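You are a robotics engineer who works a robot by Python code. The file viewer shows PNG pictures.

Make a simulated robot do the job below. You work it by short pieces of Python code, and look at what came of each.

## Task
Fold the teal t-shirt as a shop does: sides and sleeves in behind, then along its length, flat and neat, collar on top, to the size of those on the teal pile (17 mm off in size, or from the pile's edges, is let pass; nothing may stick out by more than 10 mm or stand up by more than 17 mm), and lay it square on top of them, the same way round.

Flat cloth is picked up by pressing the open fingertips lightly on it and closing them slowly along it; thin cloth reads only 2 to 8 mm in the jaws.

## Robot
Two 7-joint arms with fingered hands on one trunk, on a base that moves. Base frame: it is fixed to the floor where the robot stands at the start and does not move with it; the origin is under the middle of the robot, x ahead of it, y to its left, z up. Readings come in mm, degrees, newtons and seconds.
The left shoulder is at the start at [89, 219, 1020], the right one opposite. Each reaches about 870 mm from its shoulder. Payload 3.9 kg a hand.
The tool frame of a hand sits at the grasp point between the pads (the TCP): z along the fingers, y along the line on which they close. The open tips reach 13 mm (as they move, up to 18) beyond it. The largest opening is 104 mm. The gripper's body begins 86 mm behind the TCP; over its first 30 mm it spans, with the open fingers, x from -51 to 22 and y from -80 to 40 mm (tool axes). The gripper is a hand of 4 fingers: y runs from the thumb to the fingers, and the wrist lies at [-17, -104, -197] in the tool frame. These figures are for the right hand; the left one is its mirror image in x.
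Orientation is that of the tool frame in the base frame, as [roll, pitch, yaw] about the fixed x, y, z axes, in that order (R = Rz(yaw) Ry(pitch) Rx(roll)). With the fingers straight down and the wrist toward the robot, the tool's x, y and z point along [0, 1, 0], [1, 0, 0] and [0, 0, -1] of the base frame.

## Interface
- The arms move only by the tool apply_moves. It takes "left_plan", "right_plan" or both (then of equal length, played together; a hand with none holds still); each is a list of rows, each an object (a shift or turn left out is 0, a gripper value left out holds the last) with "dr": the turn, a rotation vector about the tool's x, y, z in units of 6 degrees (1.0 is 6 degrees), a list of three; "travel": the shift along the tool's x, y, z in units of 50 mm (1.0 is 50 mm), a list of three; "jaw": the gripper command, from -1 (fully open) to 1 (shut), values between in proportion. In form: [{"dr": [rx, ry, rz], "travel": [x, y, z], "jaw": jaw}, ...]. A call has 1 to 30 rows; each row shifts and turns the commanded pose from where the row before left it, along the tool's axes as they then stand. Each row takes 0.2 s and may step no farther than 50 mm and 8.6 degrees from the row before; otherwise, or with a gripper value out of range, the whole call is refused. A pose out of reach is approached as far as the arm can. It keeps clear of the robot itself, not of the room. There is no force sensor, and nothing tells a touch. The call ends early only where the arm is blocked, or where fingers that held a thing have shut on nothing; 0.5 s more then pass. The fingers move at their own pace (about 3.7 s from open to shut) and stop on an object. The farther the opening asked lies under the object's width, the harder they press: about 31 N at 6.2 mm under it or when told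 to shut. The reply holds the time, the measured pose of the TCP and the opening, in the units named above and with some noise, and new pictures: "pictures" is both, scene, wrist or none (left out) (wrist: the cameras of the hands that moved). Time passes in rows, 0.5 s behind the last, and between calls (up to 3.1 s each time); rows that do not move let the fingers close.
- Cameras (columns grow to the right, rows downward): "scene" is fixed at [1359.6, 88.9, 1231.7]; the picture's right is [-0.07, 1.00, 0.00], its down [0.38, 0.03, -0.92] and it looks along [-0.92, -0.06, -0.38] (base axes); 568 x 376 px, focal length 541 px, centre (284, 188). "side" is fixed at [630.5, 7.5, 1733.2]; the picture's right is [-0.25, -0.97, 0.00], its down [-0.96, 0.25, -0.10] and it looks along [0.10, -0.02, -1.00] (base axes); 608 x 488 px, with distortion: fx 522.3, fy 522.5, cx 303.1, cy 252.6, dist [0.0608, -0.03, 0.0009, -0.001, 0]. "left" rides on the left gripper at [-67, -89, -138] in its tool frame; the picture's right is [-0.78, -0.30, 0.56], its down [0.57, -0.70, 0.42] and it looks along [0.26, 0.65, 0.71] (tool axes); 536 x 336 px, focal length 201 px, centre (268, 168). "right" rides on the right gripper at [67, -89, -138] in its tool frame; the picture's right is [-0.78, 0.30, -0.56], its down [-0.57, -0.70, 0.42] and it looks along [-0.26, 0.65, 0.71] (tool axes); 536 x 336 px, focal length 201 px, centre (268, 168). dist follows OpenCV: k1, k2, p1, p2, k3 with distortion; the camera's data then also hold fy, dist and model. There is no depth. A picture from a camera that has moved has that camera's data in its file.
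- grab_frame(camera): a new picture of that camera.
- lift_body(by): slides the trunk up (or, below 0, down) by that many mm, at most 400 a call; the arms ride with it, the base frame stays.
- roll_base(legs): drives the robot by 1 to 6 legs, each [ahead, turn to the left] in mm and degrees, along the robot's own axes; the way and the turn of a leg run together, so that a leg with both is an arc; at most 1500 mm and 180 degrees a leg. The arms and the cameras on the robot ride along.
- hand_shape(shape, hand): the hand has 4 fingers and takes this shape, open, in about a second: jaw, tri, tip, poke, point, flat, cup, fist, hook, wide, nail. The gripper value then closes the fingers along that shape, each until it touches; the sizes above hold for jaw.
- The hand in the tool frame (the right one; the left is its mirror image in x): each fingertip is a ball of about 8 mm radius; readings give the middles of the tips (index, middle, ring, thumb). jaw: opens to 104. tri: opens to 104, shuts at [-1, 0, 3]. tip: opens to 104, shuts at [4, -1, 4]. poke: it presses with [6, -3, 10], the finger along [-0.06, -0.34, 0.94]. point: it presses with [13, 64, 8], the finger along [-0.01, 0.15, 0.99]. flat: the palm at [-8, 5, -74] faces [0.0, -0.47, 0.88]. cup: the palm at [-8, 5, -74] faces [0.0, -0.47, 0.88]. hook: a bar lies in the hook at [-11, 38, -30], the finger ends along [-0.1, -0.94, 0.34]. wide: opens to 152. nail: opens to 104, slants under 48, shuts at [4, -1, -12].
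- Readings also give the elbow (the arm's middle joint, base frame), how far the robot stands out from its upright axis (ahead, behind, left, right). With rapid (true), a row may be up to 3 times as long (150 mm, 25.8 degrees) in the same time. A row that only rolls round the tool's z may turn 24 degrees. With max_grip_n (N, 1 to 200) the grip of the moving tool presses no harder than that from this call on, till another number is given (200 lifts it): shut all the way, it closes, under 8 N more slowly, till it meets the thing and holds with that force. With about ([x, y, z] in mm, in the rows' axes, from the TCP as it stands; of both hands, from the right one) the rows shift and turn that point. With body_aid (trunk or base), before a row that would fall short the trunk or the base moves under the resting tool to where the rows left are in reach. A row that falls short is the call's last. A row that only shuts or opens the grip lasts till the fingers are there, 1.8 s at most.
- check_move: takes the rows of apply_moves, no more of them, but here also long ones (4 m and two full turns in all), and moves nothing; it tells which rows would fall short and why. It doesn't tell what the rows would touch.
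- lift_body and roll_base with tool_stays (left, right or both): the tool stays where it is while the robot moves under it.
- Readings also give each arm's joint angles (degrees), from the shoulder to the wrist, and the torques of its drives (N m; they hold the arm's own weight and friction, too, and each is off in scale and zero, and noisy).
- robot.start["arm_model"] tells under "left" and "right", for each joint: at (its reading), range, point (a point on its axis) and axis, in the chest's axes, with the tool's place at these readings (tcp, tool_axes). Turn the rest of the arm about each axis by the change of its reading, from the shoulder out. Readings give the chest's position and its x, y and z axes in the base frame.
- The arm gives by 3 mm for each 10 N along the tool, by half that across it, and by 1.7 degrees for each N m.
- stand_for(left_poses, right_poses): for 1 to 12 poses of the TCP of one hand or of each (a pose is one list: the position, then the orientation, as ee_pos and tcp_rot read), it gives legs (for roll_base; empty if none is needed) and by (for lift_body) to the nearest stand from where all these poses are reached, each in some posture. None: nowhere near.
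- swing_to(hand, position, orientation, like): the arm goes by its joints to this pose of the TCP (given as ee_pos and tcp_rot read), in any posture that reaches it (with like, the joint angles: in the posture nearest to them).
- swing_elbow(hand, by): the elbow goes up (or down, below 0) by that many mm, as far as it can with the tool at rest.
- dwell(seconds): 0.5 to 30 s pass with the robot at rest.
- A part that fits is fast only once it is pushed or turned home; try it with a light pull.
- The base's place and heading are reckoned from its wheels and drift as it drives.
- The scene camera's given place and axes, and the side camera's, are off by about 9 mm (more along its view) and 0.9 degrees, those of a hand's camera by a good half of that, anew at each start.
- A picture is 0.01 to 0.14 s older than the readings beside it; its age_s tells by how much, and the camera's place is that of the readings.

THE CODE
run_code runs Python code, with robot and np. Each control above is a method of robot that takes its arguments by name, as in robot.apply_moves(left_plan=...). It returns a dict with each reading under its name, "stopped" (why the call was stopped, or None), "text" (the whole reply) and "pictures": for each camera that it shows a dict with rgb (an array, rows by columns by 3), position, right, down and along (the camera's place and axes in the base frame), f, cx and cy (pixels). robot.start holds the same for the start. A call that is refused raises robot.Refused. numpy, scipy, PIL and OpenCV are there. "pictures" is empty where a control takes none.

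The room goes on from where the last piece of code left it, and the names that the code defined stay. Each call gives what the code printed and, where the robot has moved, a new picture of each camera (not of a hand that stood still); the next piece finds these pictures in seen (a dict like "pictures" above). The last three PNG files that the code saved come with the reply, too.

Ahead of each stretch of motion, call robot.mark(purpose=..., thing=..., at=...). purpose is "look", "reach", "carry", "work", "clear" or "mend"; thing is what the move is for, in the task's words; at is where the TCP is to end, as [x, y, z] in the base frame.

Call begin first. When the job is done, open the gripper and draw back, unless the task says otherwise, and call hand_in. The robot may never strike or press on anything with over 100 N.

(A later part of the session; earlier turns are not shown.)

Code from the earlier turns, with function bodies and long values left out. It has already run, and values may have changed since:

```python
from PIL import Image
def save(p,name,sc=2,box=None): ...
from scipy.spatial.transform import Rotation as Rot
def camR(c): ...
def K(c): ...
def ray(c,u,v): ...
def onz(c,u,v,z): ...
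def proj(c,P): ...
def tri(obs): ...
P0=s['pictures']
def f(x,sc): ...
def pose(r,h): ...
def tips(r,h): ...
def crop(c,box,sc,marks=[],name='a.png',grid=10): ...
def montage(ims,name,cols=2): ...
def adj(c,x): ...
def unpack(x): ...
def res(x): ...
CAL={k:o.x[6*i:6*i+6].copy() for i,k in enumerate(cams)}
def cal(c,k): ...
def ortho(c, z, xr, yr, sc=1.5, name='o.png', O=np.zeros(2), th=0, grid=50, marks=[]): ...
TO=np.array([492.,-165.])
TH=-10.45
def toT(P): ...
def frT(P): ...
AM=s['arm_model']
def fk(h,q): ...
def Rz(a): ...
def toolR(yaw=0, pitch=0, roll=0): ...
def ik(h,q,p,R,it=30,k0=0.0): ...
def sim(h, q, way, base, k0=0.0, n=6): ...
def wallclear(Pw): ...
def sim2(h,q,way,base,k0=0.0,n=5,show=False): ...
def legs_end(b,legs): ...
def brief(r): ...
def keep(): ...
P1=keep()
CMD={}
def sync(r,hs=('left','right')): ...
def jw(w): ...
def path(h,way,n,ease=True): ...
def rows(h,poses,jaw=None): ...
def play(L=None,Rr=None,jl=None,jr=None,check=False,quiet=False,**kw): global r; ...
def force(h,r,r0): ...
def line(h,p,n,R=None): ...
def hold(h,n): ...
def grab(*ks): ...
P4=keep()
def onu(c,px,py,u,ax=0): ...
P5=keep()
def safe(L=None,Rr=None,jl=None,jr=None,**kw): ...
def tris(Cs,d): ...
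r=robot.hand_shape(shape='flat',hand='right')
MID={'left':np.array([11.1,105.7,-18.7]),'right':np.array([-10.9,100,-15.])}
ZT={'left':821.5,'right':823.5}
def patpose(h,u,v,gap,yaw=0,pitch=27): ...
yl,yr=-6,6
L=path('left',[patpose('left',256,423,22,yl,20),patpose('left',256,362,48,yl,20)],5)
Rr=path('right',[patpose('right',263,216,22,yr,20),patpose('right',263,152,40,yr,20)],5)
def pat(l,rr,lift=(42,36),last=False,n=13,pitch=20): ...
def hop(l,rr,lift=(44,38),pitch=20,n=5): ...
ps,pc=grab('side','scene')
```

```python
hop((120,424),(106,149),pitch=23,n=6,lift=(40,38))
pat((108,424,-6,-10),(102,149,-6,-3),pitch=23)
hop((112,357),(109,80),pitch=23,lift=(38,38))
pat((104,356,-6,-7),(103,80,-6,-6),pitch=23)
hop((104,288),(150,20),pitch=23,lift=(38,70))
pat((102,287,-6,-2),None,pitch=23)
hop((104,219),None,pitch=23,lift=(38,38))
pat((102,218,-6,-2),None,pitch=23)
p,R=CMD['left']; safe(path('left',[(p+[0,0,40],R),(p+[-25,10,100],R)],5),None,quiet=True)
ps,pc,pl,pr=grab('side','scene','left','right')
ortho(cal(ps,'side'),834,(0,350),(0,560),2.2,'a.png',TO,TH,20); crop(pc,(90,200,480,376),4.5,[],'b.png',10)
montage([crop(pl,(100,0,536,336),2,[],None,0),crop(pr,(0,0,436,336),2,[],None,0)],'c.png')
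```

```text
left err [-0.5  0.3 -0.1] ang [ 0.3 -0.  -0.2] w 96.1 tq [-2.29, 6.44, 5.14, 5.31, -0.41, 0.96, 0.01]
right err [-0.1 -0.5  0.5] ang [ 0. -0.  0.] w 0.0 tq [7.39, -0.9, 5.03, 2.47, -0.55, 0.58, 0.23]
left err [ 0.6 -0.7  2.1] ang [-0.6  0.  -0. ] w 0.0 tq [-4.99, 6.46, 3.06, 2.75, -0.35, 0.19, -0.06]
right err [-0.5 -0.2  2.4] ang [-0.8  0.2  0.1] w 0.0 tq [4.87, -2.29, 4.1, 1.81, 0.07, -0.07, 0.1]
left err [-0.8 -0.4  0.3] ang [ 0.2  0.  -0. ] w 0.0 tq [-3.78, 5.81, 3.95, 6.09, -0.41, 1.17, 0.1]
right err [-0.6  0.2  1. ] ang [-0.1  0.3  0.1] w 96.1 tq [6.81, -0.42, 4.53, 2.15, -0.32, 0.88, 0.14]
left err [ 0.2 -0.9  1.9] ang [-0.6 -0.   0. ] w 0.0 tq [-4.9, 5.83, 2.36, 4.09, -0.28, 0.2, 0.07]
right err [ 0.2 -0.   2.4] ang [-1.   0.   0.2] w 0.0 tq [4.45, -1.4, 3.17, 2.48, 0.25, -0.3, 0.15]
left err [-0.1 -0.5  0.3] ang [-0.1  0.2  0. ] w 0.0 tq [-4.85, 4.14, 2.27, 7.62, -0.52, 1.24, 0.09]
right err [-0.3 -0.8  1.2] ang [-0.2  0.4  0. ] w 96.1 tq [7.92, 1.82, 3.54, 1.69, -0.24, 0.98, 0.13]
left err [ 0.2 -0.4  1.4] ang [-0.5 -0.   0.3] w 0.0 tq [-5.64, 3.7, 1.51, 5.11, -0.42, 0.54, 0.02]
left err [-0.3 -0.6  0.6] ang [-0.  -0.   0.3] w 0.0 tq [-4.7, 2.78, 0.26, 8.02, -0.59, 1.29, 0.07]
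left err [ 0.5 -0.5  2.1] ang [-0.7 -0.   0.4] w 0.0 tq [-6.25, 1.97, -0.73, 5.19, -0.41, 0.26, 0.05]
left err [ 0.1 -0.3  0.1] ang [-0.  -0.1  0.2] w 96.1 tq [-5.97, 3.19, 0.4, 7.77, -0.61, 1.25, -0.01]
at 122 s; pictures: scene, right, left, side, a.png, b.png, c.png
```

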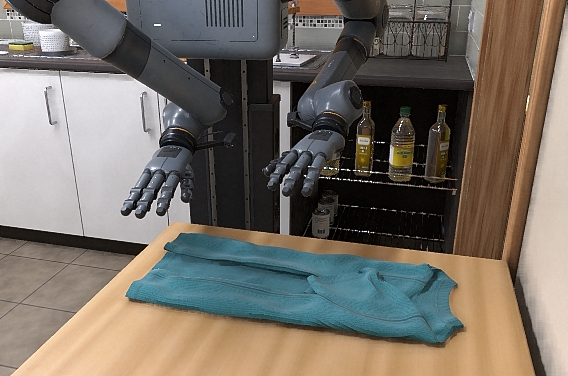

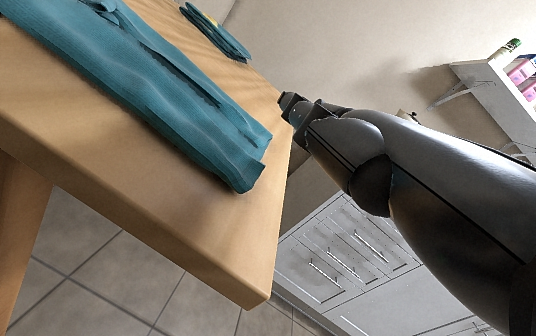

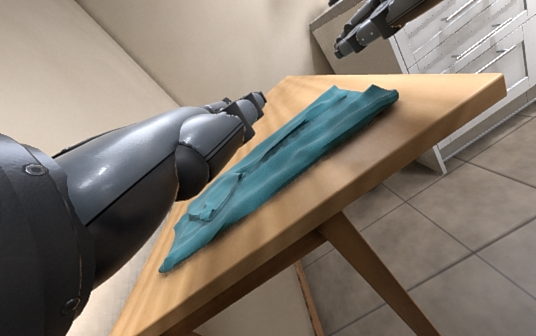

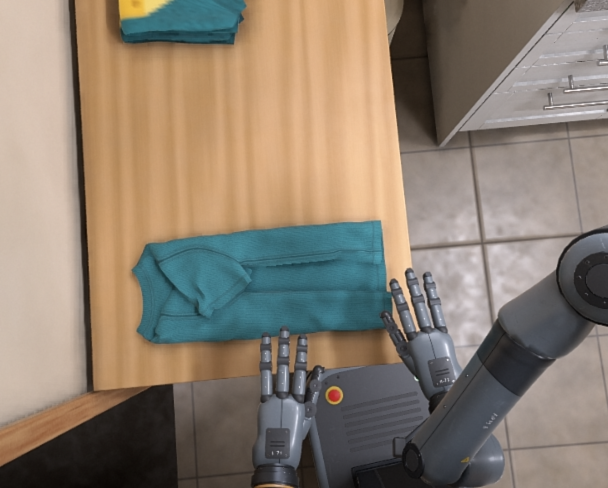

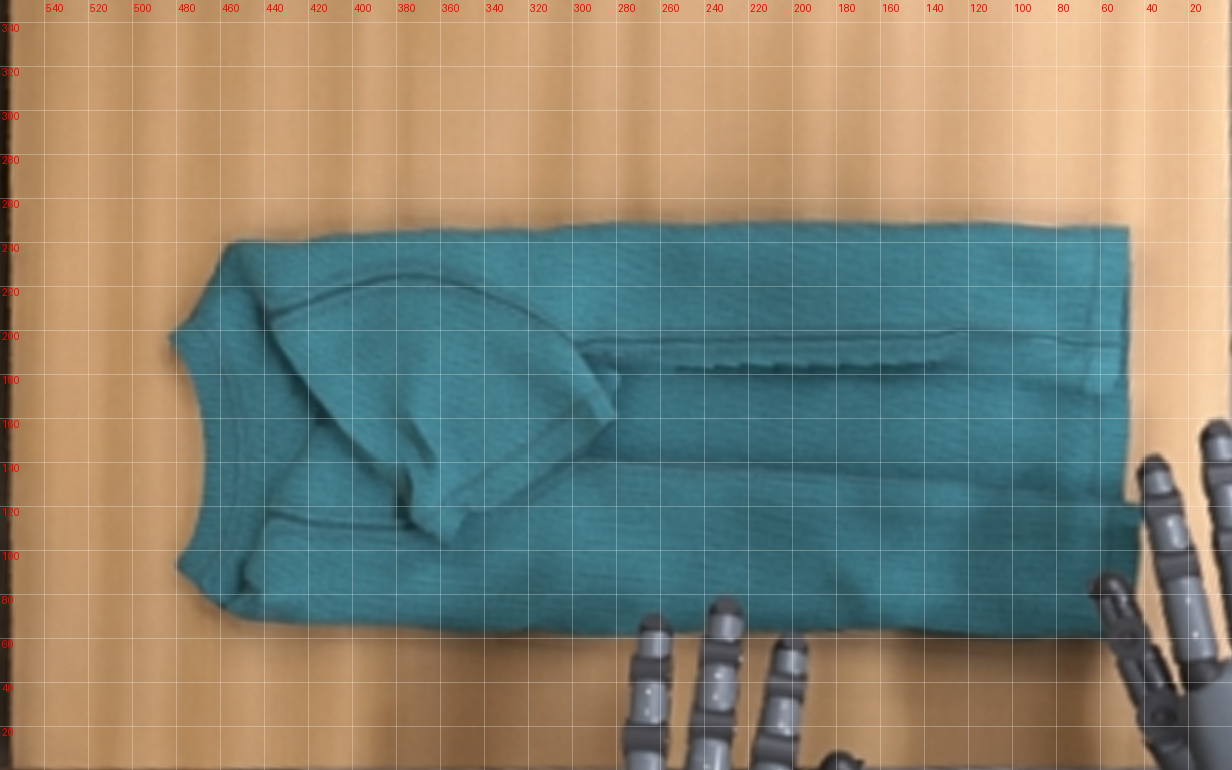

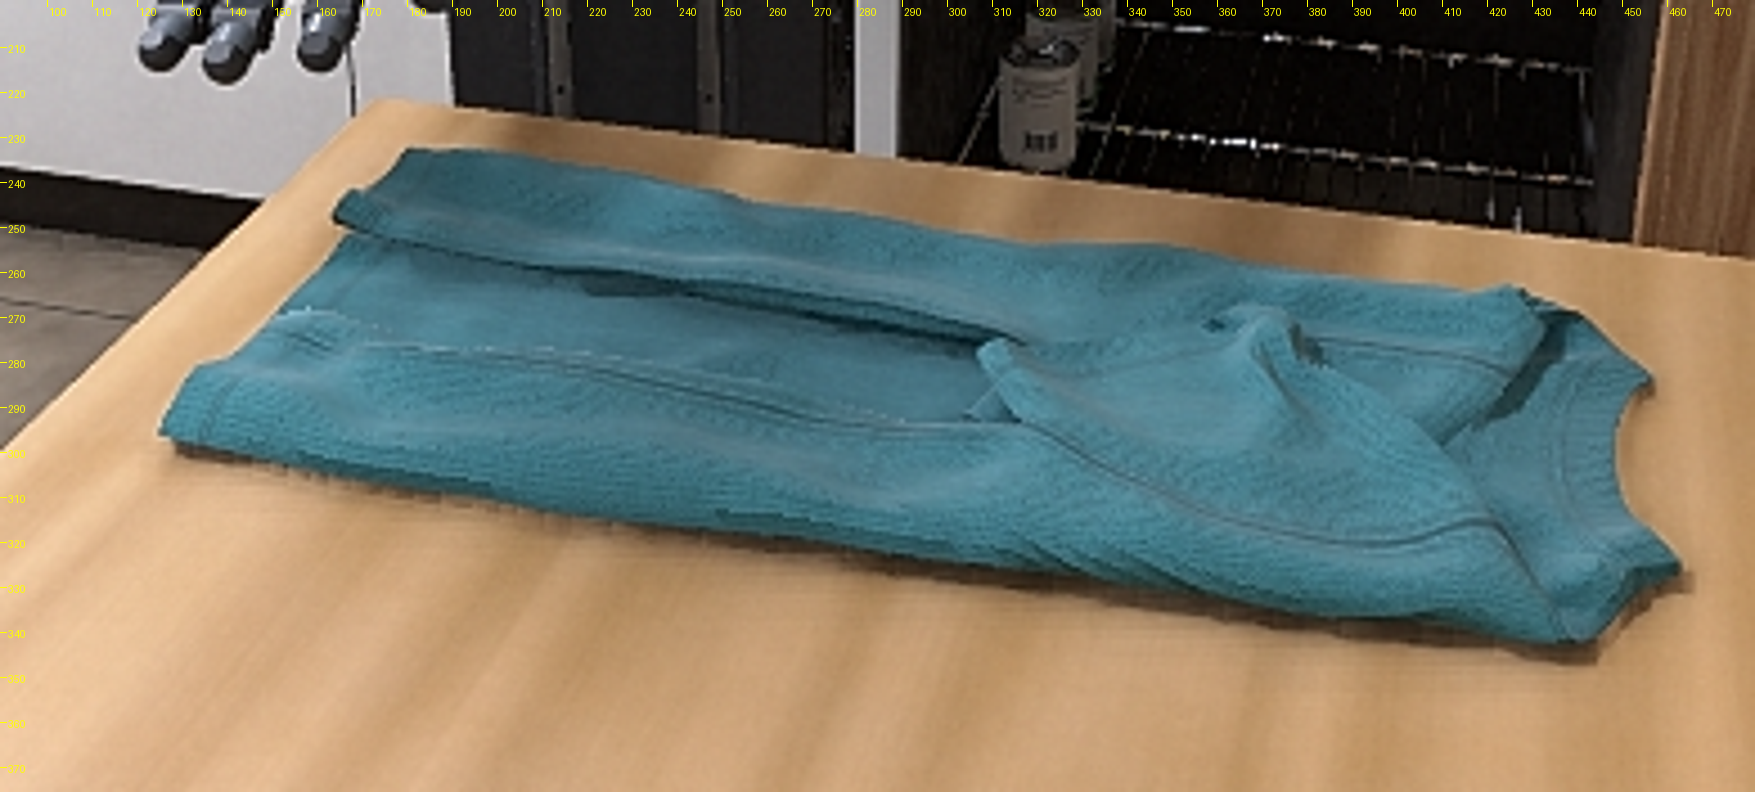

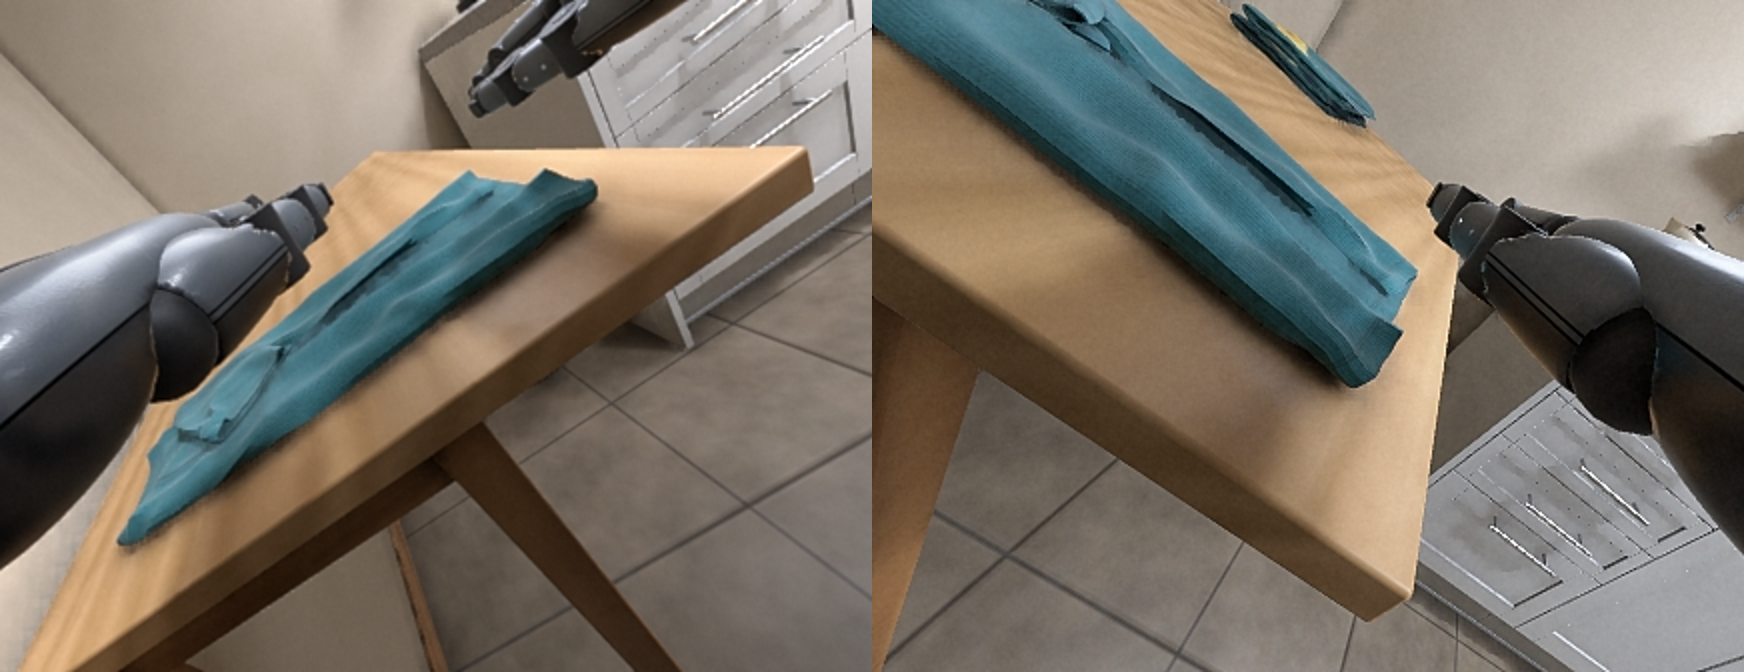

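```python
P8=dict(side=ps,scene=pc,left=pl,right=pr); C8={k:cal(v,k) for k,v in P8.items()}
for p in [(181,232.5),(205,233.5),(255,244),(315,254),(345,254),(390,261),(424,263)]: print('near fold top',onu(C8['scene'],*p,72))
# things on the counter, from two earlier right-hand pictures
ca,cb=cal(P4['right'],'right'),cal(P5['right'],'right'); c1=cal(P1['right'],'right')
print('mug',toT(tri([(ca,350,318),(cb,352,243)])[0]),'counter corner',toT(onz(cb,326,272,880)))
print('kettle knob',toT(tri([(c1,407,100),(cal(P0['right'],'right'),426,108)])[0]))
print('shelf tip',toT(tri([(c1,453,84),(cal(P0['right'],'right'),465,97)])[0]))
def WAY(u0,yaw,du=540):
    return [([u0,450,950],toolR(yaw,0)),([u0,450,838],toolR(yaw,0)),([u0,380,1050],toolR(yaw,25)),([u0+60,270,1290],toolR(yaw,50)),([u0+du-100,250,1310],toolR(yaw-8,55)),([u0+du,280,1290],toolR(yaw-10,55)),([u0+du,510,1080],toolR(yaw-10,35)),([u0+du,400,1000],toolR(yaw-10,35)),([u0+du,275,885],toolR(yaw-10,35))]
qL,qR=r['left_joint angles'],r['right_joint angles']
bnow=(-267.6,-10.4,7,1248)
def endq(h,q,way,base):
    Rb=Rz(base[2]); o=np.array([base[0],base[1],base[3]]); p0,Rr_,_,_=fk(h,q)
    for pT,RT_ in way:
        p1=Rb.T@(np.array(pT)-o); R1=Rb.T@RT_; rv=Rot.from_matrix(R1@Rr_.T).as_rotvec()
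        for t in np.linspace(0,1,7)[1:]: q,e,P=ik(h,q,p0+(p1-p0)*t,Rot.from_rotvec(rv*t).as_matrix()@Rr_,it=10)
        p0,Rr_=p1,R1
    return q
trL=[([110,290,1000],toolR(0,5))]; trR=[([170,40,1000],toolR(25,5))]
qL2,qR2=endq('left',qL,trL,bnow),endq('right',qR,trR,bnow); print(qL2,qR2)
for b in [(300,-170,80,1220),(330,-150,80,1220),(300,-200,75,1220)]:
    print(b); sim2('left',qL2,WAY(88,68),b,0,show=True); sim2('right',qR2,WAY(220,112),b,0,show=True)
```

```text
near fold top [ 72.   50.1 840.1]
near fold top [ 72.   92.1 843.9]
near fold top [ 72.  176.1 836.5]
near fold top [ 72.  272.6 832.5]
near fold top [ 72.  318.7 839.1]
near fold top [ 72.  386.1 837. ]
near fold top [ 72.  434.9 840.8]
mug [ 758.4 -496.7  938.1] counter corner [ 574.3 -316.6  880. ]
kettle knob [1063.6 -487.5 1138.9]
shelf tip [ 269.  -158.5 1273.2]
[-64.  101.4  32.3 142.   22.4 -41.6  78.9] [ 101.9   55.7  -98.8  127.3 -129.6   59.   -87.8]
(300, -170, 80, 1220)
left [88, 450, 950] err 0 q [-63. 136.  33. 110.  58. -14.  65.] elbow [ -99.  103. 1349.] wrist [  33.  359. 1147.]
left [88, 450, 838] err 290 q [-64. 143.  35.  93. -34.  -3. 155.] elbow [ -73.  124. 1353.] wrist [  79.  375. 1171.]
left [88, 380, 1050] err 0 q [ 13. 128. -42. 128. -55. -13. 168.] elbow [-142.  -14. 1385.] wrist [   6.  222. 1184.]
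left [148, 270, 1290] err 95 q [ 81. 145. -71. 142. -49.  -2. 170.] elbow [-146. -154. 1342.] wrist [  32.  140. 1359.]
left [528, 250, 1310] err 285 q [-44. 145.  78. 135.  26. -77. 124.] elbow [ -41.   92. 1421.] wrist [ 308.  108. 1394.]
left [628, 280, 1290] err 513 q [-51. 145.  79. 127.  21. -83. 127.] elbow [ -43.  106. 1407.] wrist [ 302.  161. 1401.]
left [628, 510, 1080] err 660 q [-64. 145.  62. 100.   9. -52. 132.] elbow [ -53.  131. 1365.] wrist [ 206.  358. 1314.]
left [628, 400, 1000] err 694 q [-64. 145.  58. 117.   4. -73. 141.] elbow [ -55.  132. 1363.] wrist [ 238.  281. 1250.]
left [628, 275, 885] err 929 q [ -64.  145.   49.  137.    3. -113.  163.] elbow [ -58.  132. 1360.] wrist [ 236.  178. 1179.]
right [220, 450, 950] err 0 q [  95.   16.  -93.   60. -100.   44. -139.] elbow [ 540.  172. 1254.] wrist [ 275.  359. 1146.]
right [220, 450, 838] err 0 q [  85.    7.  -98.   49. -105.   35. -139.] elbow [ 513.  167. 1187.] wrist [ 275.  359. 1034.]
right [220, 380, 1050] err 0 q [ 111.   33.  -96.  104. -141.   49.  -84.] elbow [ 590.  143. 1355.] wrist [ 302.  222. 1184.]
right [280, 270, 1290] err 0 q [ 130.   66.  -81.  137. -137.   61.  -78.] elbow [ 697.   10. 1445.] wrist [ 377.   74. 1336.]
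right [660, 250, 1310] err 146 q [ 158.  145. -132.  130.  -81.   35. -170.] elbow [ 787. -220. 1181.] wrist [ 696.   56. 1361.]
right [760, 280, 1290] err 224 q [ 168.  145. -141.  113.  -78.   40. -170.] elbow [ 792. -193. 1174.] wrist [ 777.   87. 1369.]
right [760, 510, 1080] err 715 q [ 168.  145. -145.   83.  -64.   29. -170.] elbow [ 792. -192. 1172.] wrist [ 952.   76. 1313.]
right [760, 400, 1000] err 607 q [ 168.  145. -145.   96.  -69.   33. -170.] elbow [ 792. -192. 1172.] wrist [ 877.   97. 1335.]
right [760, 275, 885] err 560 q [ 156.  145. -145.  117.  -74.   30. -170.] elbow [ 785. -222. 1176.] wrist [ 771.   98. 1297.]
(330, -150, 80, 1220)
left [88, 450, 950] err 0 q [-63. 128.  33. 114.  60. -17.  57.] elbow [ -97.   95. 1339.] wrist [  33.  359. 1147.]
left [88, 450, 838] err 302 q [-64. 135.  36.  96. -38.  -2. 153.] elbow [ -71.  122. 1347.] wrist [  80.  377. 1172.]
left [88, 380, 1050] err 0 q [ 65. 128. -92. 130. -71.  -2. 170.] elbow [-139.  -45. 1343.] wrist [   6.  222. 1184.]
left [148, 270, 1290] err 112 q [101. 145. -86. 142. -61.  13. 170.] elbow [-133. -131. 1290.] wrist [  53.  149. 1359.]
left [528, 250, 1310] err 214 q [-39. 145.  77. 139.  29. -76. 125.] elbow [ -10.  102. 1431.] wrist [ 337.   98. 1384.]
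left [628, 280, 1290] err 448 q [-49. 145.  79. 130.  22. -82. 127.] elbow [ -12.  122. 1411.] wrist [ 335.  158. 1395.]
left [628, 510, 1080] err 593 q [-64. 145.  62. 103.   8. -51. 132.] elbow [ -24.  151. 1365.] wrist [ 243.  367. 1304.]
left [628, 400, 1000] err 636 q [-64. 145.  58. 120.   3. -73. 141.] elbow [ -25.  152. 1363.] wrist [ 271.  286. 1240.]
left [628, 275, 885] err 883 q [ -64.  145.   47.  139.    0. -113.  163.] elbow [ -28.  152. 1359.] wrist [ 262.  184. 1171.]
right [220, 450, 950] err 0 q [  96.   13.  -92.   61. -103.   46. -134.] elbow [ 553.  192. 1254.] wrist [ 275.  359. 1146.]
right [220, 450, 838] err 0 q [  86.    4.  -97.   50. -109.   37. -133.] elbow [ 527.  186. 1189.] wrist [ 275.  359. 1034.]
right [220, 380, 1050] err 0 q [ 114.   27.  -96.  103. -139.   52.  -80.] elbow [ 590.  164. 1364.] wrist [ 302.  222. 1184.]
right [280, 270, 1290] err 0 q [ 133.   59.  -80.  136. -135.   66.  -75.] elbow [ 696.   42. 1461.] wrist [ 377.   74. 1336.]
right [660, 250, 1310] err 130 q [ 150.  145. -126.  137.  -81.   33. -170.] elbow [ 812. -219. 1189.] wrist [ 695.   57. 1354.]
right [760, 280, 1290] err 207 q [ 162.  145. -136.  121.  -78.   39. -170.] elbow [ 819. -190. 1177.] wrist [ 771.   92. 1365.]
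right [760, 510, 1080] err 665 q [ 168.  145. -145.   89.  -66.   27. -170.] elbow [ 822. -172. 1172.] wrist [ 945.  109. 1325.]
right [760, 400, 1000] err 560 q [ 168.  145. -145.  106.  -73.   31. -170.] elbow [ 822. -172. 1172.] wrist [ 849.  122. 1345.]
right [760, 275, 885] err 531 q [ 151.  145. -145.  122.  -75.   26. -170.] elbow [ 812. -213. 1179.] wrist [ 776.  112. 1279.]
(300, -200, 75, 1220)
left [88, 450, 950] err 0 q [-63. 132.  31. 108.  66. -14.  58.] elbow [ -90.   95. 1344.] wrist [  33.  359. 1147.]
left [88, 450, 838] err 333 q [-64. 135.  37.  93. -27.  -2. 145.] elbow [ -75.  106. 1347.] wrist [  86.  368. 1190.]
left [88, 380, 1050] err 0 q [ 31. 127. -61. 125. -60.  -9. 170.] elbow [-140.  -25. 1373.] wrist [   6.  222. 1184.]
left [148, 270, 1290] err 97 q [ 80. 145. -74. 142. -50.  -2. 170.] elbow [-143. -144. 1342.] wrist [  55.  136. 1346.]
left [528, 250, 1310] err 222 q [-49. 145.  77. 132.  24. -76. 120.] elbow [ -18.  102. 1410.] wrist [ 331.  107. 1380.]
left [628, 280, 1290] err 451 q [-57. 145.  79. 122.  18. -80. 122.] elbow [ -19.  116. 1392.] wrist [ 326.  169. 1388.]
left [628, 510, 1080] err 614 q [-64. 145.  59.  94.   9. -46. 134.] elbow [ -27.  131. 1364.] wrist [ 224.  368. 1311.]
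left [628, 400, 1000] err 636 q [-64. 145.  55. 111.   4. -66. 142.] elbow [ -28.  132. 1362.] wrist [ 259.  290. 1246.]
left [628, 275, 885] err 852 q [ -64.  145.   47.  130.    1. -105.  160.] elbow [ -31.  132. 1359.] wrist [ 259.  190. 1175.]
right [220, 450, 950] err 0 q [  93.    3.  -90.   40.  -92.   43. -156.] elbow [ 506.  120. 1226.] wrist [ 275.  359. 1146.]
right [220, 450, 838] err 0 q [  81.   -9.  -91.   21.  -93.   34. -166.] elbow [ 464.  100. 1153.] wrist [ 275.  359. 1034.]
right [220, 380, 1050] err 0 q [ 111.   25.  -96.   92. -137.   42.  -90.] elbow [ 580.   99. 1346.] wrist [ 302.  222. 1184.]
right [280, 270, 1290] err 0 q [ 128.   58.  -83.  129. -142.   55.  -78.] elbow [ 689.  -25. 1444.] wrist [ 377.   74. 1336.]
right [660, 250, 1310] err 182 q [ 168.  142. -145.  122.  -76.   23. -170.] elbow [ 793. -263. 1187.] wrist [ 733.   25. 1362.]
right [760, 280, 1290] err 299 q [ 168.  145. -145.  105.  -69.   30. -170.] elbow [ 788. -265. 1172.] wrist [ 848.   24. 1346.]
right [760, 510, 1080] err 818 q [ 168.  145. -145.   84.  -63.   25. -170.] elbow [ 788. -265. 1172.] wrist [ 964.   -9. 1317.]
right [760, 400, 1000] err 710 q [ 168.  145. -145.   94.  -64.   29. -170.] elbow [ 788. -265. 1172.] wrist [ 912.   10. 1335.]
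right [760, 275, 885] err 624 q [ 164.  145. -145.  117.  -74.   30. -170.] elbow [ 786. -273. 1172.] wrist [ 780.   27. 1338.]
at 122 s; pictures: none, as the robot has not moved
```

```python
print(CAL); print(AM['left']['range'],AM['right']['range']); print(AM['left']['point'],AM['left']['axis'],AM['left']['at'])
sc_,sd_=grab('scene','side')
Image.fromarray(sc_['rgb']).resize((1136,752)).save('a.png'); Image.fromarray(sd_['rgb']).resize((1216,976)).save('b.png')
```

```text
{'side': array([-2.4, -1.2, -3.9, -0.4, -0.3, -0.9]), 'scene': array([ 3.9, -5.3,  8.4, -0.8,  0. ,  0.4]), 'left': array([ 0.1,  6.6, -4.9,  0.4,  0.3,  0.1]), 'right': array([-4.5,  0. ,  7.1,  1. , -0.5,  0.5])}
[[-66.0, 170.0], [-23.0, 147.0], [-147.0, 147.0], [2.0, 144.0], [-164.0, 164.0], [-115.0, 115.0], [-172.0, 172.0]] [[-66.0, 170.0], [-23.0, 147.0], [-147.0, 147.0], [2.0, 144.0], [-164.0, 164.0], [-115.0, 115.0], [-172.0, 172.0]]
[[69.8, 153.5, 0.1], [89.1, 219.1, 12.9], [130.0, 295.2, 20.7], [246.2, 459.9, 55.9], [314.8, 394.4, 117.5], [452.8, 256.0, 256.4], [485.9, 255.9, 212.5]] [[0.0001, -0.9553, -0.2955], [0.3451, -0.2773, 0.8967], [-0.4714, -0.8773, -0.09], [0.5382, -0.2053, -0.8174], [-0.4314, 0.7661, -0.4765], [-0.6178, -0.6357, -0.4627], [-0.6014, 0.003, 0.7989]] [69.8, 77.04, -29.36, 115.21, 79.85, -96.83, 50.11]
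at 122 s; pictures: a.png, b.png
```

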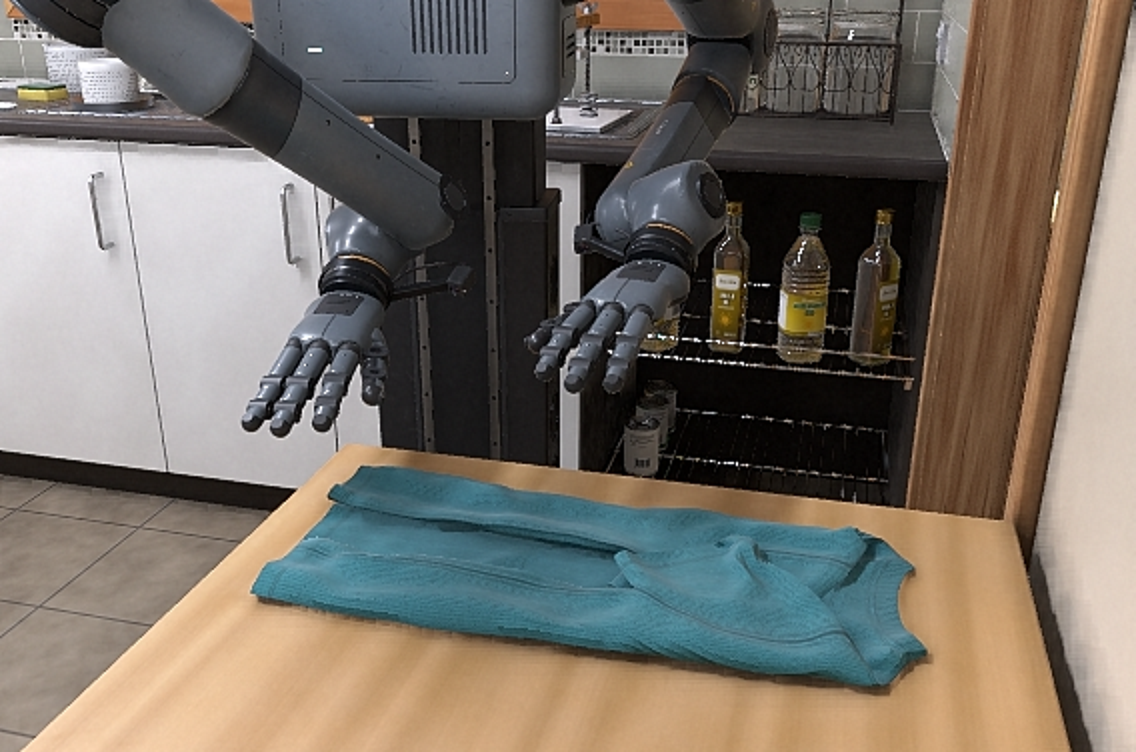

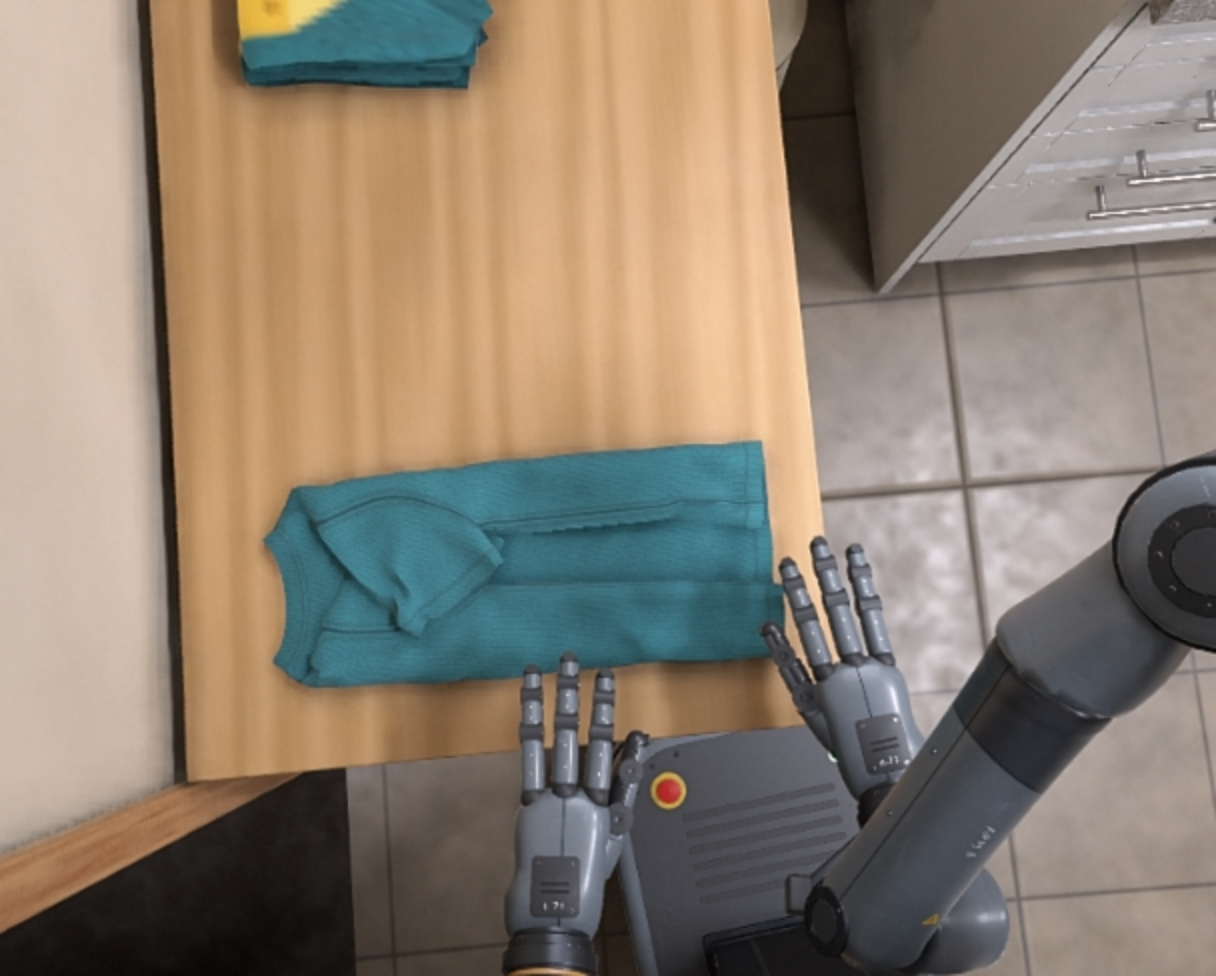

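```python
l_,r_=grab('left','right')
im=Image.new('RGB',(1072,1344)); im.paste(Image.fromarray(l_['rgb']).resize((1072,672),Image.BICUBIC),(0,0)); im.paste(Image.fromarray(r_['rgb']).resize((1072,672),Image.BICUBIC),(0,672)); im.save('a.png')
ortho(cal(sd_,'side'),830,(0,320),(-30,540),2,'b.png',TO,TH,50)
print({k:(v[0],) for k,v in CMD.items()}, ZT, MID)
```

```text
{'left': (array([-13.7, 226.4, 865. ]),), 'right': (array([ 59.3,  21.5, 843.2]),)} {'left': 821.5, 'right': 823.5} {'left': array([ 11.1, 105.7, -18.7]), 'right': array([-11. , 105.7, -18.5])}
at 122 s; pictures: a.png, b.png
```

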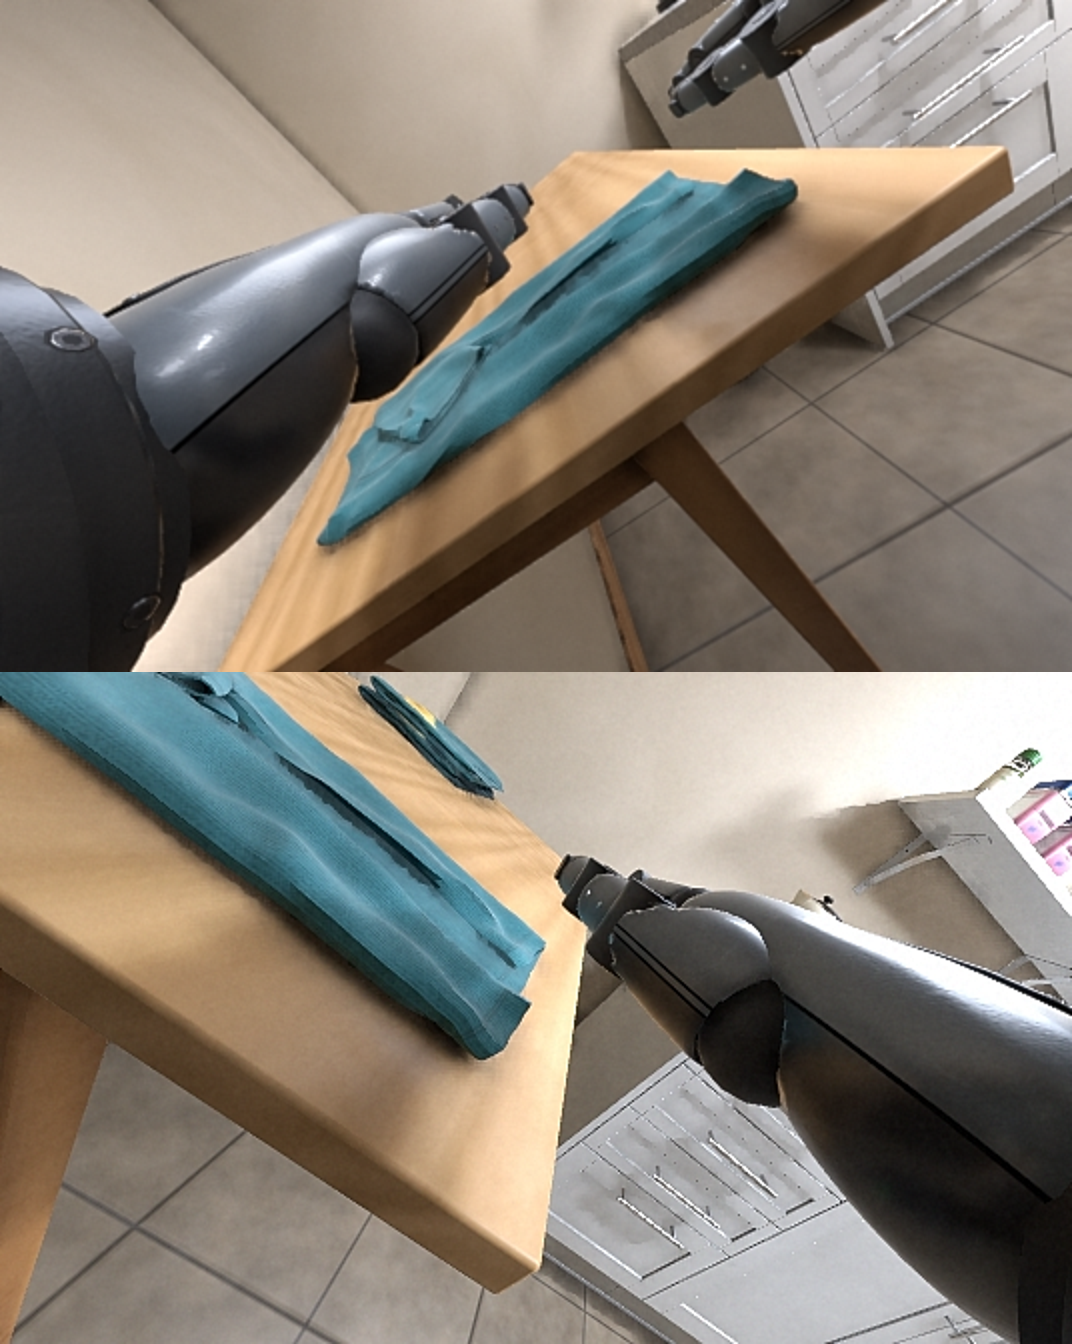

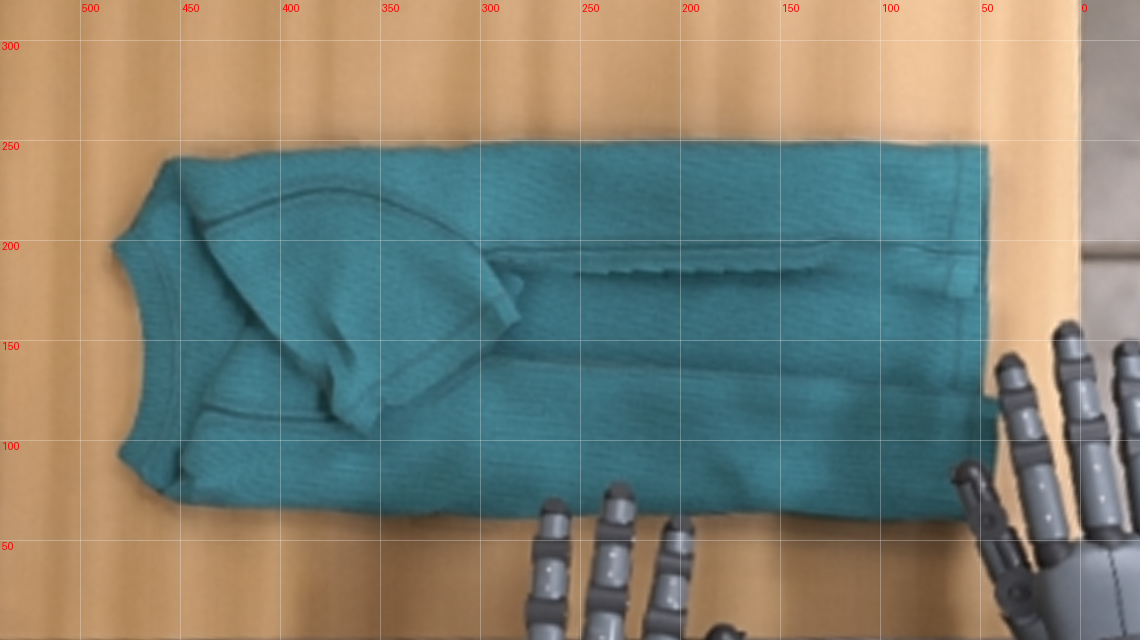

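```python
SG={'left':1,'right':-1}
def HR(h,toe,pitch,roll=0,yaw=90): return toolR(yaw-SG[h]*toe,pitch,-SG[h]*roll)
def campos(h,p,R): return np.array(p)+R@np.array([-67*SG[h],-89,-138.])
for toe,pi,ro in ((12,0,6),(10,0,8),(12,35,4),(12,50,0),(15,50,0)):
    a=campos('left',(88,450,835),HR('left',toe,pi,ro)); b=campos('right',(222,450,835),HR('right',toe,pi,ro)); print(toe,pi,ro,a,b,np.linalg.norm(a-b))
q0={h:np.array(r[h+'_joint angles']) for h in SG}
def family(h,pT,R,base,N=60):
    Rb=Rz(base[2]); o=np.array([base[0],base[1],base[3]]); rg=np.array(AM[h]['range']); out=[]
    rs=np.random.RandomState(0)
    for i in range(N):
        q=rg[:,0]+(rg[:,1]-rg[:,0])*(0.1+0.8*rs.rand(7))
        q,e,P=ik(h,q,Rb.T@(np.array(pT)-o),Rb.T@R,it=60)
        if e<2: out.append((np.minimum(q-rg[:,0],rg[:,1]-q).min(),q,Rb@P[3]+o))
    return sorted(out,key=lambda x:x[2][2])
for m,q,e in family('left',(88,455,835),HR('left',12,0,6),(155,-320,90,1150),40): print(int(m),np.round(q),np.round(e))
print()
for m,q,e in family('left',(88,-5,828),HR('left',12,50,0),(155,-460,90,1150),40): print(int(m),np.round(q),np.round(e))
```

```text
12 0 6 [120.6 352.1 979.2] [189.4 352.1 979.2] 68.87394467691816
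10 0 8 [119.  354.2 981. ] [191.  354.2 981. ] 72.05761830145653
12 35 4 [111.8 286.9 900.5] [198.2 286.9 900.5] 86.34340535669904
12 50 0 [119.7 276.7 855.5] [190.3 276.7 855.5] 70.67509429540567
15 50 0 [110.5 275.3 855.5] [199.5 275.3 855.5] 88.90069147994792
24 [ 57.   2.  -9.  44.  16. -60.  11.] [ -26.   16. 1015.]
22 [ 58.  -1.  -4.  43.  11. -60.   8.] [ -15.   15. 1016.]
19 [ 59.  -4.   4.  42.   5. -60.   5.] [  -3.   14. 1019.]
34 [ 57.  11. -29.  48.  31. -57.  20.] [ -61.   22. 1020.]
18 [ 59.  -5.   7.  41.   3. -60.   4.] [   2.   14. 1021.]
34 [ 58.  12. -30.  48.  32. -57.  20.] [ -64.   23. 1021.]
2 [ 62. -10.  51.  45. 162.  59. 155.] [  10.   12. 1021.]
3 [ 62. -11.  53.  46. 161.  59. 155.] [  13.   12. 1022.]
4 [ 63. -12.  55.  46. 159.  59. 154.] [  16.   11. 1024.]
15 [ 61.  -8.  15.  40.  -3. -59.   1.] [  13.   14. 1026.]
37 [ 58.  14. -36.  49.  36. -56.  23.] [ -74.   25. 1026.]
37 [ 58.  14. -36.  49.  36. -56.  23.] [ -74.   26. 1026.]
12 [ 63. -11.  26.  38. -11. -58.  -3.] [  26.   14. 1035.]
10 [ 65. -13.  34.  37. -17. -57.  -5.] [  34.   15. 1042.]
5 [ 71. -18.  78.  50. 145.  56. 145.] [  48.   11. 1046.]
9 [ 67. -14.  40.  36. -21. -57.  -7.] [  39.   15. 1048.]
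47 [ 65.  24. -59.  53.  53. -49.  33.] [-106.   37. 1059.]
49 [ 67.  26. -65.  54.  57. -47.  35.] [-111.   41. 1071.]
52 [ 74.  29. -80.  55.  68. -41.  40.] [-117.   48. 1101.]
6 [ 94. -16. 130.  54. 117.  42. 128.] [  72.   25. 1126.]
53 [ 80.  30. -92.  56.  76. -35.  44.] [-114.   53. 1126.]
5 [ 98. -13. 142.  55. 110.  38. 125.] [  67.   30. 1145.]
4 [ 98. -13. 142.  55. 110.  38. 124.] [  66.   30. 1147.]
24 [  94.   26. -122.   55.  104.  -22.   43.] [ -76.   61. 1181.]
2 [ 102.   13. -145.   47.  156.  -18.   15.] [ -16.   56. 1195.]
2 [ 102.   13. -145.   47.  156.  -18.   15.] [ -16.   56. 1195.]

29 [-24.  25. -34. 115. -98. -22. 107.] [-169. -495.  897.]
29 [-22.  27. -36. 115. -95. -25. 106.] [-182. -485.  899.]
11 [ -30.   19.  -24.  132.  142.   15. -137.] [-144. -520.  899.]
28 [-20.  31. -39. 115. -92. -28. 105.] [-196. -474.  902.]
9 [ -25.   27.  -28.  134.  131.   23. -121.] [-179. -498.  903.]
14 [-42.  -8. -33. 120. -30.   1.   7.] [   5. -556.  918.]
14 [-42.  -8. -34. 122. -15.  -2.  -8.] [   5. -557.  919.]
12 [-43. -10. -30. 116. -51.   6.  28.] [  14. -555.  920.]
13 [-43.  -9. -34. 126.   5.  -5. -29.] [  11. -559.  922.]
13 [-43.  -9. -34. 126.   6.  -5. -30.] [  12. -559.  922.]
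12 [-44. -11. -34. 129.  19.  -8. -44.] [  21. -560.  926.]
8 [-46. -14. -32. 131.  32. -12. -58.] [  36. -560.  932.]
2 [-47. -21. -24. 114. -78.  18.  49.] [  64. -549.  939.]
3 [-49. -19. -30. 132.  43. -18. -72.] [  61. -557.  944.]
27 [  2.  50. -61. 117. -76. -52. 110.] [-272. -367.  944.]
2 [-50. -21. -30. 132.  45. -20. -75.] [  69. -556.  947.]
2 [-50. -21. -30. 132.  45. -20. -75.] [  69. -556.  947.]
2 [-50. -21. -30. 132.  45. -20. -75.] [  69. -556.  947.]
27 [  9.  53. -69. 117. -72. -58. 112.] [-282. -338.  960.]
26 [ 19.  56. -79. 117. -68. -65. 115.] [-288. -301.  980.]
7 [ 18.  58. -68. 137. 127.  66. -86.] [-295. -299.  991.]
7 [ 42.  60. -90. 136. 132.  80. -76.] [-283. -220. 1041.]
10 [  74.   46. -136.  120.  -41.  -99.  141.] [-206. -123. 1111.]
at 122 s; pictures: none, as the robot has not moved
```

```python
B0=(-267.6,-10.4,7.0,1248)
def rel(base,a,l,z): return np.r_[np.array(base[:2])+Rz(base[2])[:2,:2]@[a,l],z]
def run_seq(h,q,stages,show=True):
    for base,way in stages:
        if show: print(' base',base); sim2(h,q,[(np.round(p),R) for p,R in way],base,0,show=True)
        q=endq(h,q,way,base)
    return q
def stages(h,S1=(155,-290,90,1248),S2=(155,-460,90,1248),S3=(260,-190,60,1248),ra=560,rl=130,rz=990):
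    s=SG[h]; u=155-s*67; up=695-s*67
    return [(B0,[(CMD[h][0]+[40,0,90],CMD[h][1]),(rel(B0,ra,s*rl,rz),HR(h,12,10,6,yaw=7))]),
      (S1,[((u,455,880),HR(h,12,0,6)),((u,455,835),HR(h,12,0,6)),((u,420,940),HR(h,12,5,6)),((u,310,1030),HR(h,12,20,4))]),
      (S2,[((u,80,900),HR(h,12,35,4)),((u,60,850),HR(h,12,35,4)),((u,30,920),HR(h,12,30,4)),((u,130,810),HR(h,12,20,0)),((u,-50,810),HR(h,12,20,0)),((u,-40,900),HR(h,12,40,0)),((u,-5,828),HR(h,14,50,0)),((u,100,1000),HR(h,14,35,0)),((u,100,1110),HR(h,14,30,0))]),
      (S3,[((up,470,1110),HR(h,14,30,0)),((up,400,1000),HR(h,14,40,0)),((up,300,880),HR(h,14,50,0)),((up,230,880),HR(h,14,50,0)),((up,230,950),HR(h,14,30,0)),((up,340,850),HR(h,14,20,0)),((up,190,850),HR(h,14,20,0))])]
for h in SG: run_seq(h,q0[h],stages(h))
```

```text
base (-267.6, -10.4, 7.0, 1248)
left [ 26. 226. 955.] err 103 q [-60.  76. -12. 142. -53. -33.  97.] elbow [-392.  463. 1232.] wrist [-148.  288. 1064.]
left [272. 187. 990.] err 0 q [ 31.  64. -49. 127.  27. -57.  63.] elbow [-118.  473. 1145.] wrist [ 139.  236. 1163.]
 base (155, -290, 90, 1248)
left [ 88 455 880] err 0 q [ 59.  27. -63.  60.  48. -45.  40.] elbow [-128.   52. 1131.] wrist [  30.  361. 1074.]
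left [ 88 455 835] err 0 q [ 57.  22. -65.  51.  48. -39.  38.] elbow [-106.   49. 1118.] wrist [  30.  361. 1029.]
left [ 88 420 940] err 0 q [ 54.  38. -60.  83.  38. -51.  51.] elbow [-187.   31. 1134.] wrist [  26.  309. 1124.]
left [  88  310 1030] err 0 q [ 40.  54. -55. 121.  14. -61.  69.] elbow [-264.  -35. 1127.] wrist [  24.  155. 1177.]
 base (155, -460, 90, 1248)
left [ 88  80 900] err 0 q [ 12.  45. -56. 110. -42. -41.  91.] elbow [-254. -316. 1036.] wrist [  17. -107. 1000.]
left [ 88  60 850] err 0 q [  6.  42. -56. 103. -55. -37.  99.] elbow [-242. -341. 1020.] wrist [  17. -127.  950.]
left [ 88  30 920] err 0 q [  9.  50. -58. 123. -34. -50.  84.] elbow [-273. -331. 1050.] wrist [  19. -148. 1036.]
left [ 88 130 810] err 0 q [ 24.  37. -63.  93. -20. -43.  80.] elbow [-213. -255. 1032.] wrist [ 37. -28. 959.]
left [ 88 -50 810] err 0 q [  2.  47. -67. 116. -41. -53.  86.] elbow [-259. -369. 1030.] wrist [  37. -208.  959.]
left [ 88 -40 900] err 0 q [ -3.  50. -63. 121. -66. -52. 100.] elbow [-273. -390. 1042.] wrist [  29. -238.  983.]
left [ 88  -5 828] err 0 q [  3.  44. -64.  97. -91. -50. 128.] elbow [-250. -362. 1023.] wrist [  19. -212.  874.]
left [  88  100 1000] err 0 q [ 22.  50. -55. 123. -22. -53.  77.] elbow [-267. -273. 1069.] wrist [  24.  -88. 1101.]
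left [  88  100 1110] err 0 q [ 35.  54. -48. 134.   5. -69.  66.] elbow [-273. -221. 1120.] wrist [  26.  -79. 1228.]
 base (260, -190, 60, 1248)
left [ 628  470 1110] err 0 q [ 66.  21. -59.  75.   1. -80.  81.] elbow [ 229.  244. 1158.] wrist [ 566.  291. 1228.]
left [ 628  400 1000] err 0 q [ 55.  17. -71.  76. -21. -82.  98.] elbow [ 216.  213. 1095.] wrist [ 562.  204. 1083.]
left [628 300 880] err 0 q [ 44.   3. -85.  59. -40. -88. 116.] elbow [ 237.  141. 1037.] wrist [559.  93. 926.]
left [628 230 880] err 0 q [ 39.  -1. -86.  61. -44. -94. 113.] elbow [ 241.  111. 1022.] wrist [559.  23. 926.]
left [628 230 950] err 0 q [ 41.   3. -72.  84. -28. -97.  92.] elbow [ 233.  135. 1032.] wrist [ 566.   51. 1068.]
left [628 340 850] err 0 q [ 46.   7. -71.  65. -13. -75.  98.] elbow [ 230.  164. 1050.] wrist [572. 184. 999.]
left [628 190 850] err 0 q [ 37.  -1. -77.  75. -21. -92. 101.] elbow [ 235.  110. 1018.] wrist [572.  34. 999.]
 base (-267.6, -10.4, 7.0, 1248)
right [ 99.  22. 933.] err 0 q [  97.   24. -109.  132. -151.  103.  -40.] elbow [ 135. -176. 1296.] wrist [ -71.  -13. 1073.]
right [304. -71. 990.] err 0 q [ 112.   68. -124.  114. -136.   28.  -87.] elbow [  60. -371. 1394.] wrist [ 187. -151. 1163.]
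 base (155, -290, 90, 1248)
right [222 455 880] err 0 q [  81.   29. -111.   40.  -60.   24. -170.] elbow [ 419.   84. 1221.] wrist [ 280.  361. 1074.]
right [222 455 835] err 27 q [  67.   23.  -81.   28.  -87.   30. -170.] elbow [ 405.   69. 1157.] wrist [ 280.  361. 1029.]
right [222 420 940] err 0 q [  79.   45.  -88.   65. -104.   33. -142.] elbow [ 491.   65. 1246.] wrist [ 284.  309. 1124.]
right [ 222  310 1030] err 0 q [  81.   67.  -82.  113. -143.   47. -101.] elbow [ 573.    8. 1298.] wrist [ 286.  155. 1177.]
 base (155, -460, 90, 1248)
right [222  80 900] err 89 q [ -10.   15.  -15.  115. -162.   29. -170.] elbow [ 445. -416.  966.] wrist [ 295. -108. 1011.]
right [222  60 850] err 99 q [ -14.   14.  -16.  110. -162.   20. -170.] elbow [ 441. -440.  969.] wrist [ 295. -126.  962.]
right [222  30 920] err 96 q [ -16.   16.  -15.  127. -162.   40. -170.] elbow [ 448. -450.  972.] wrist [ 294. -150. 1049.]
right [222 130 810] err 109 q [   4.   12.  -16.   95. -162.   39. -170.] elbow [ 431. -338.  967.] wrist [275. -29. 976.]
right [222 -50 810] err 185 q [ -31.   12.  -19.  124. -162.   36. -170.] elbow [ 419. -522.  990.] wrist [ 281. -205.  988.]
right [222 -40 900] err 177 q [ -38.   12.  -19.  131. -162.   15. -170.] elbow [ 415. -559. 1010.] wrist [ 289. -236. 1005.]
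right [222  -5 828] err 140 q [ -28.   14.  -19.  106. -162.  -12. -170.] elbow [ 432. -509.  987.] wrist [ 295. -208.  886.]
right [ 222  100 1000] err 90 q [  -0.   16.  -12.  125. -162.   48. -170.] elbow [ 452. -363.  968.] wrist [ 289.  -94. 1113.]
right [ 222  100 1110] err 0 q [  24.   34.  -13.  129. -160.   73. -152.] elbow [ 523. -243. 1040.] wrist [ 284.  -79. 1228.]
 base (260, -190, 60, 1248)
right [ 762  470 1110] err 422 q [  64.   27.  -18.   32.  -87.   48. -170.] elbow [ 688.  -22. 1178.] wrist [ 829.  285. 1229.]
right [ 762  400 1000] err 575 q [  48.   19.    6.   36.  -89.   50. -170.] elbow [ 666.  -57. 1093.] wrist [ 868.  219. 1095.]
right [762 300 880] err 792 q [  42.   14.   36.   17.  -88.   64. -170.] elbow [ 653.  -78. 1062.] wrist [894. 119. 920.]
right [762 230 880] err 773 q [  32.   15.   37.   25.  -89.   72. -170.] elbow [ 646. -118. 1032.] wrist [909.  48. 889.]
right [762 230 950] err 467 q [  17.   31.    5.   73.  -91.   58. -170.] elbow [ 672. -215. 1022.] wrist [ 866.   63. 1069.]
right [762 340 850] err 537 q [  40.   25.  -10.   35.  -90.   49. -170.] elbow [ 677.  -95. 1072.] wrist [ 860.  188. 1010.]
right [762 190 850] err 487 q [  13.   36.   -6.   69.  -90.   51. -170.] elbow [ 677. -239. 1025.] wrist [ 852.   54. 1005.]
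at 122 s; pictures: none, as the robot has not moved
```

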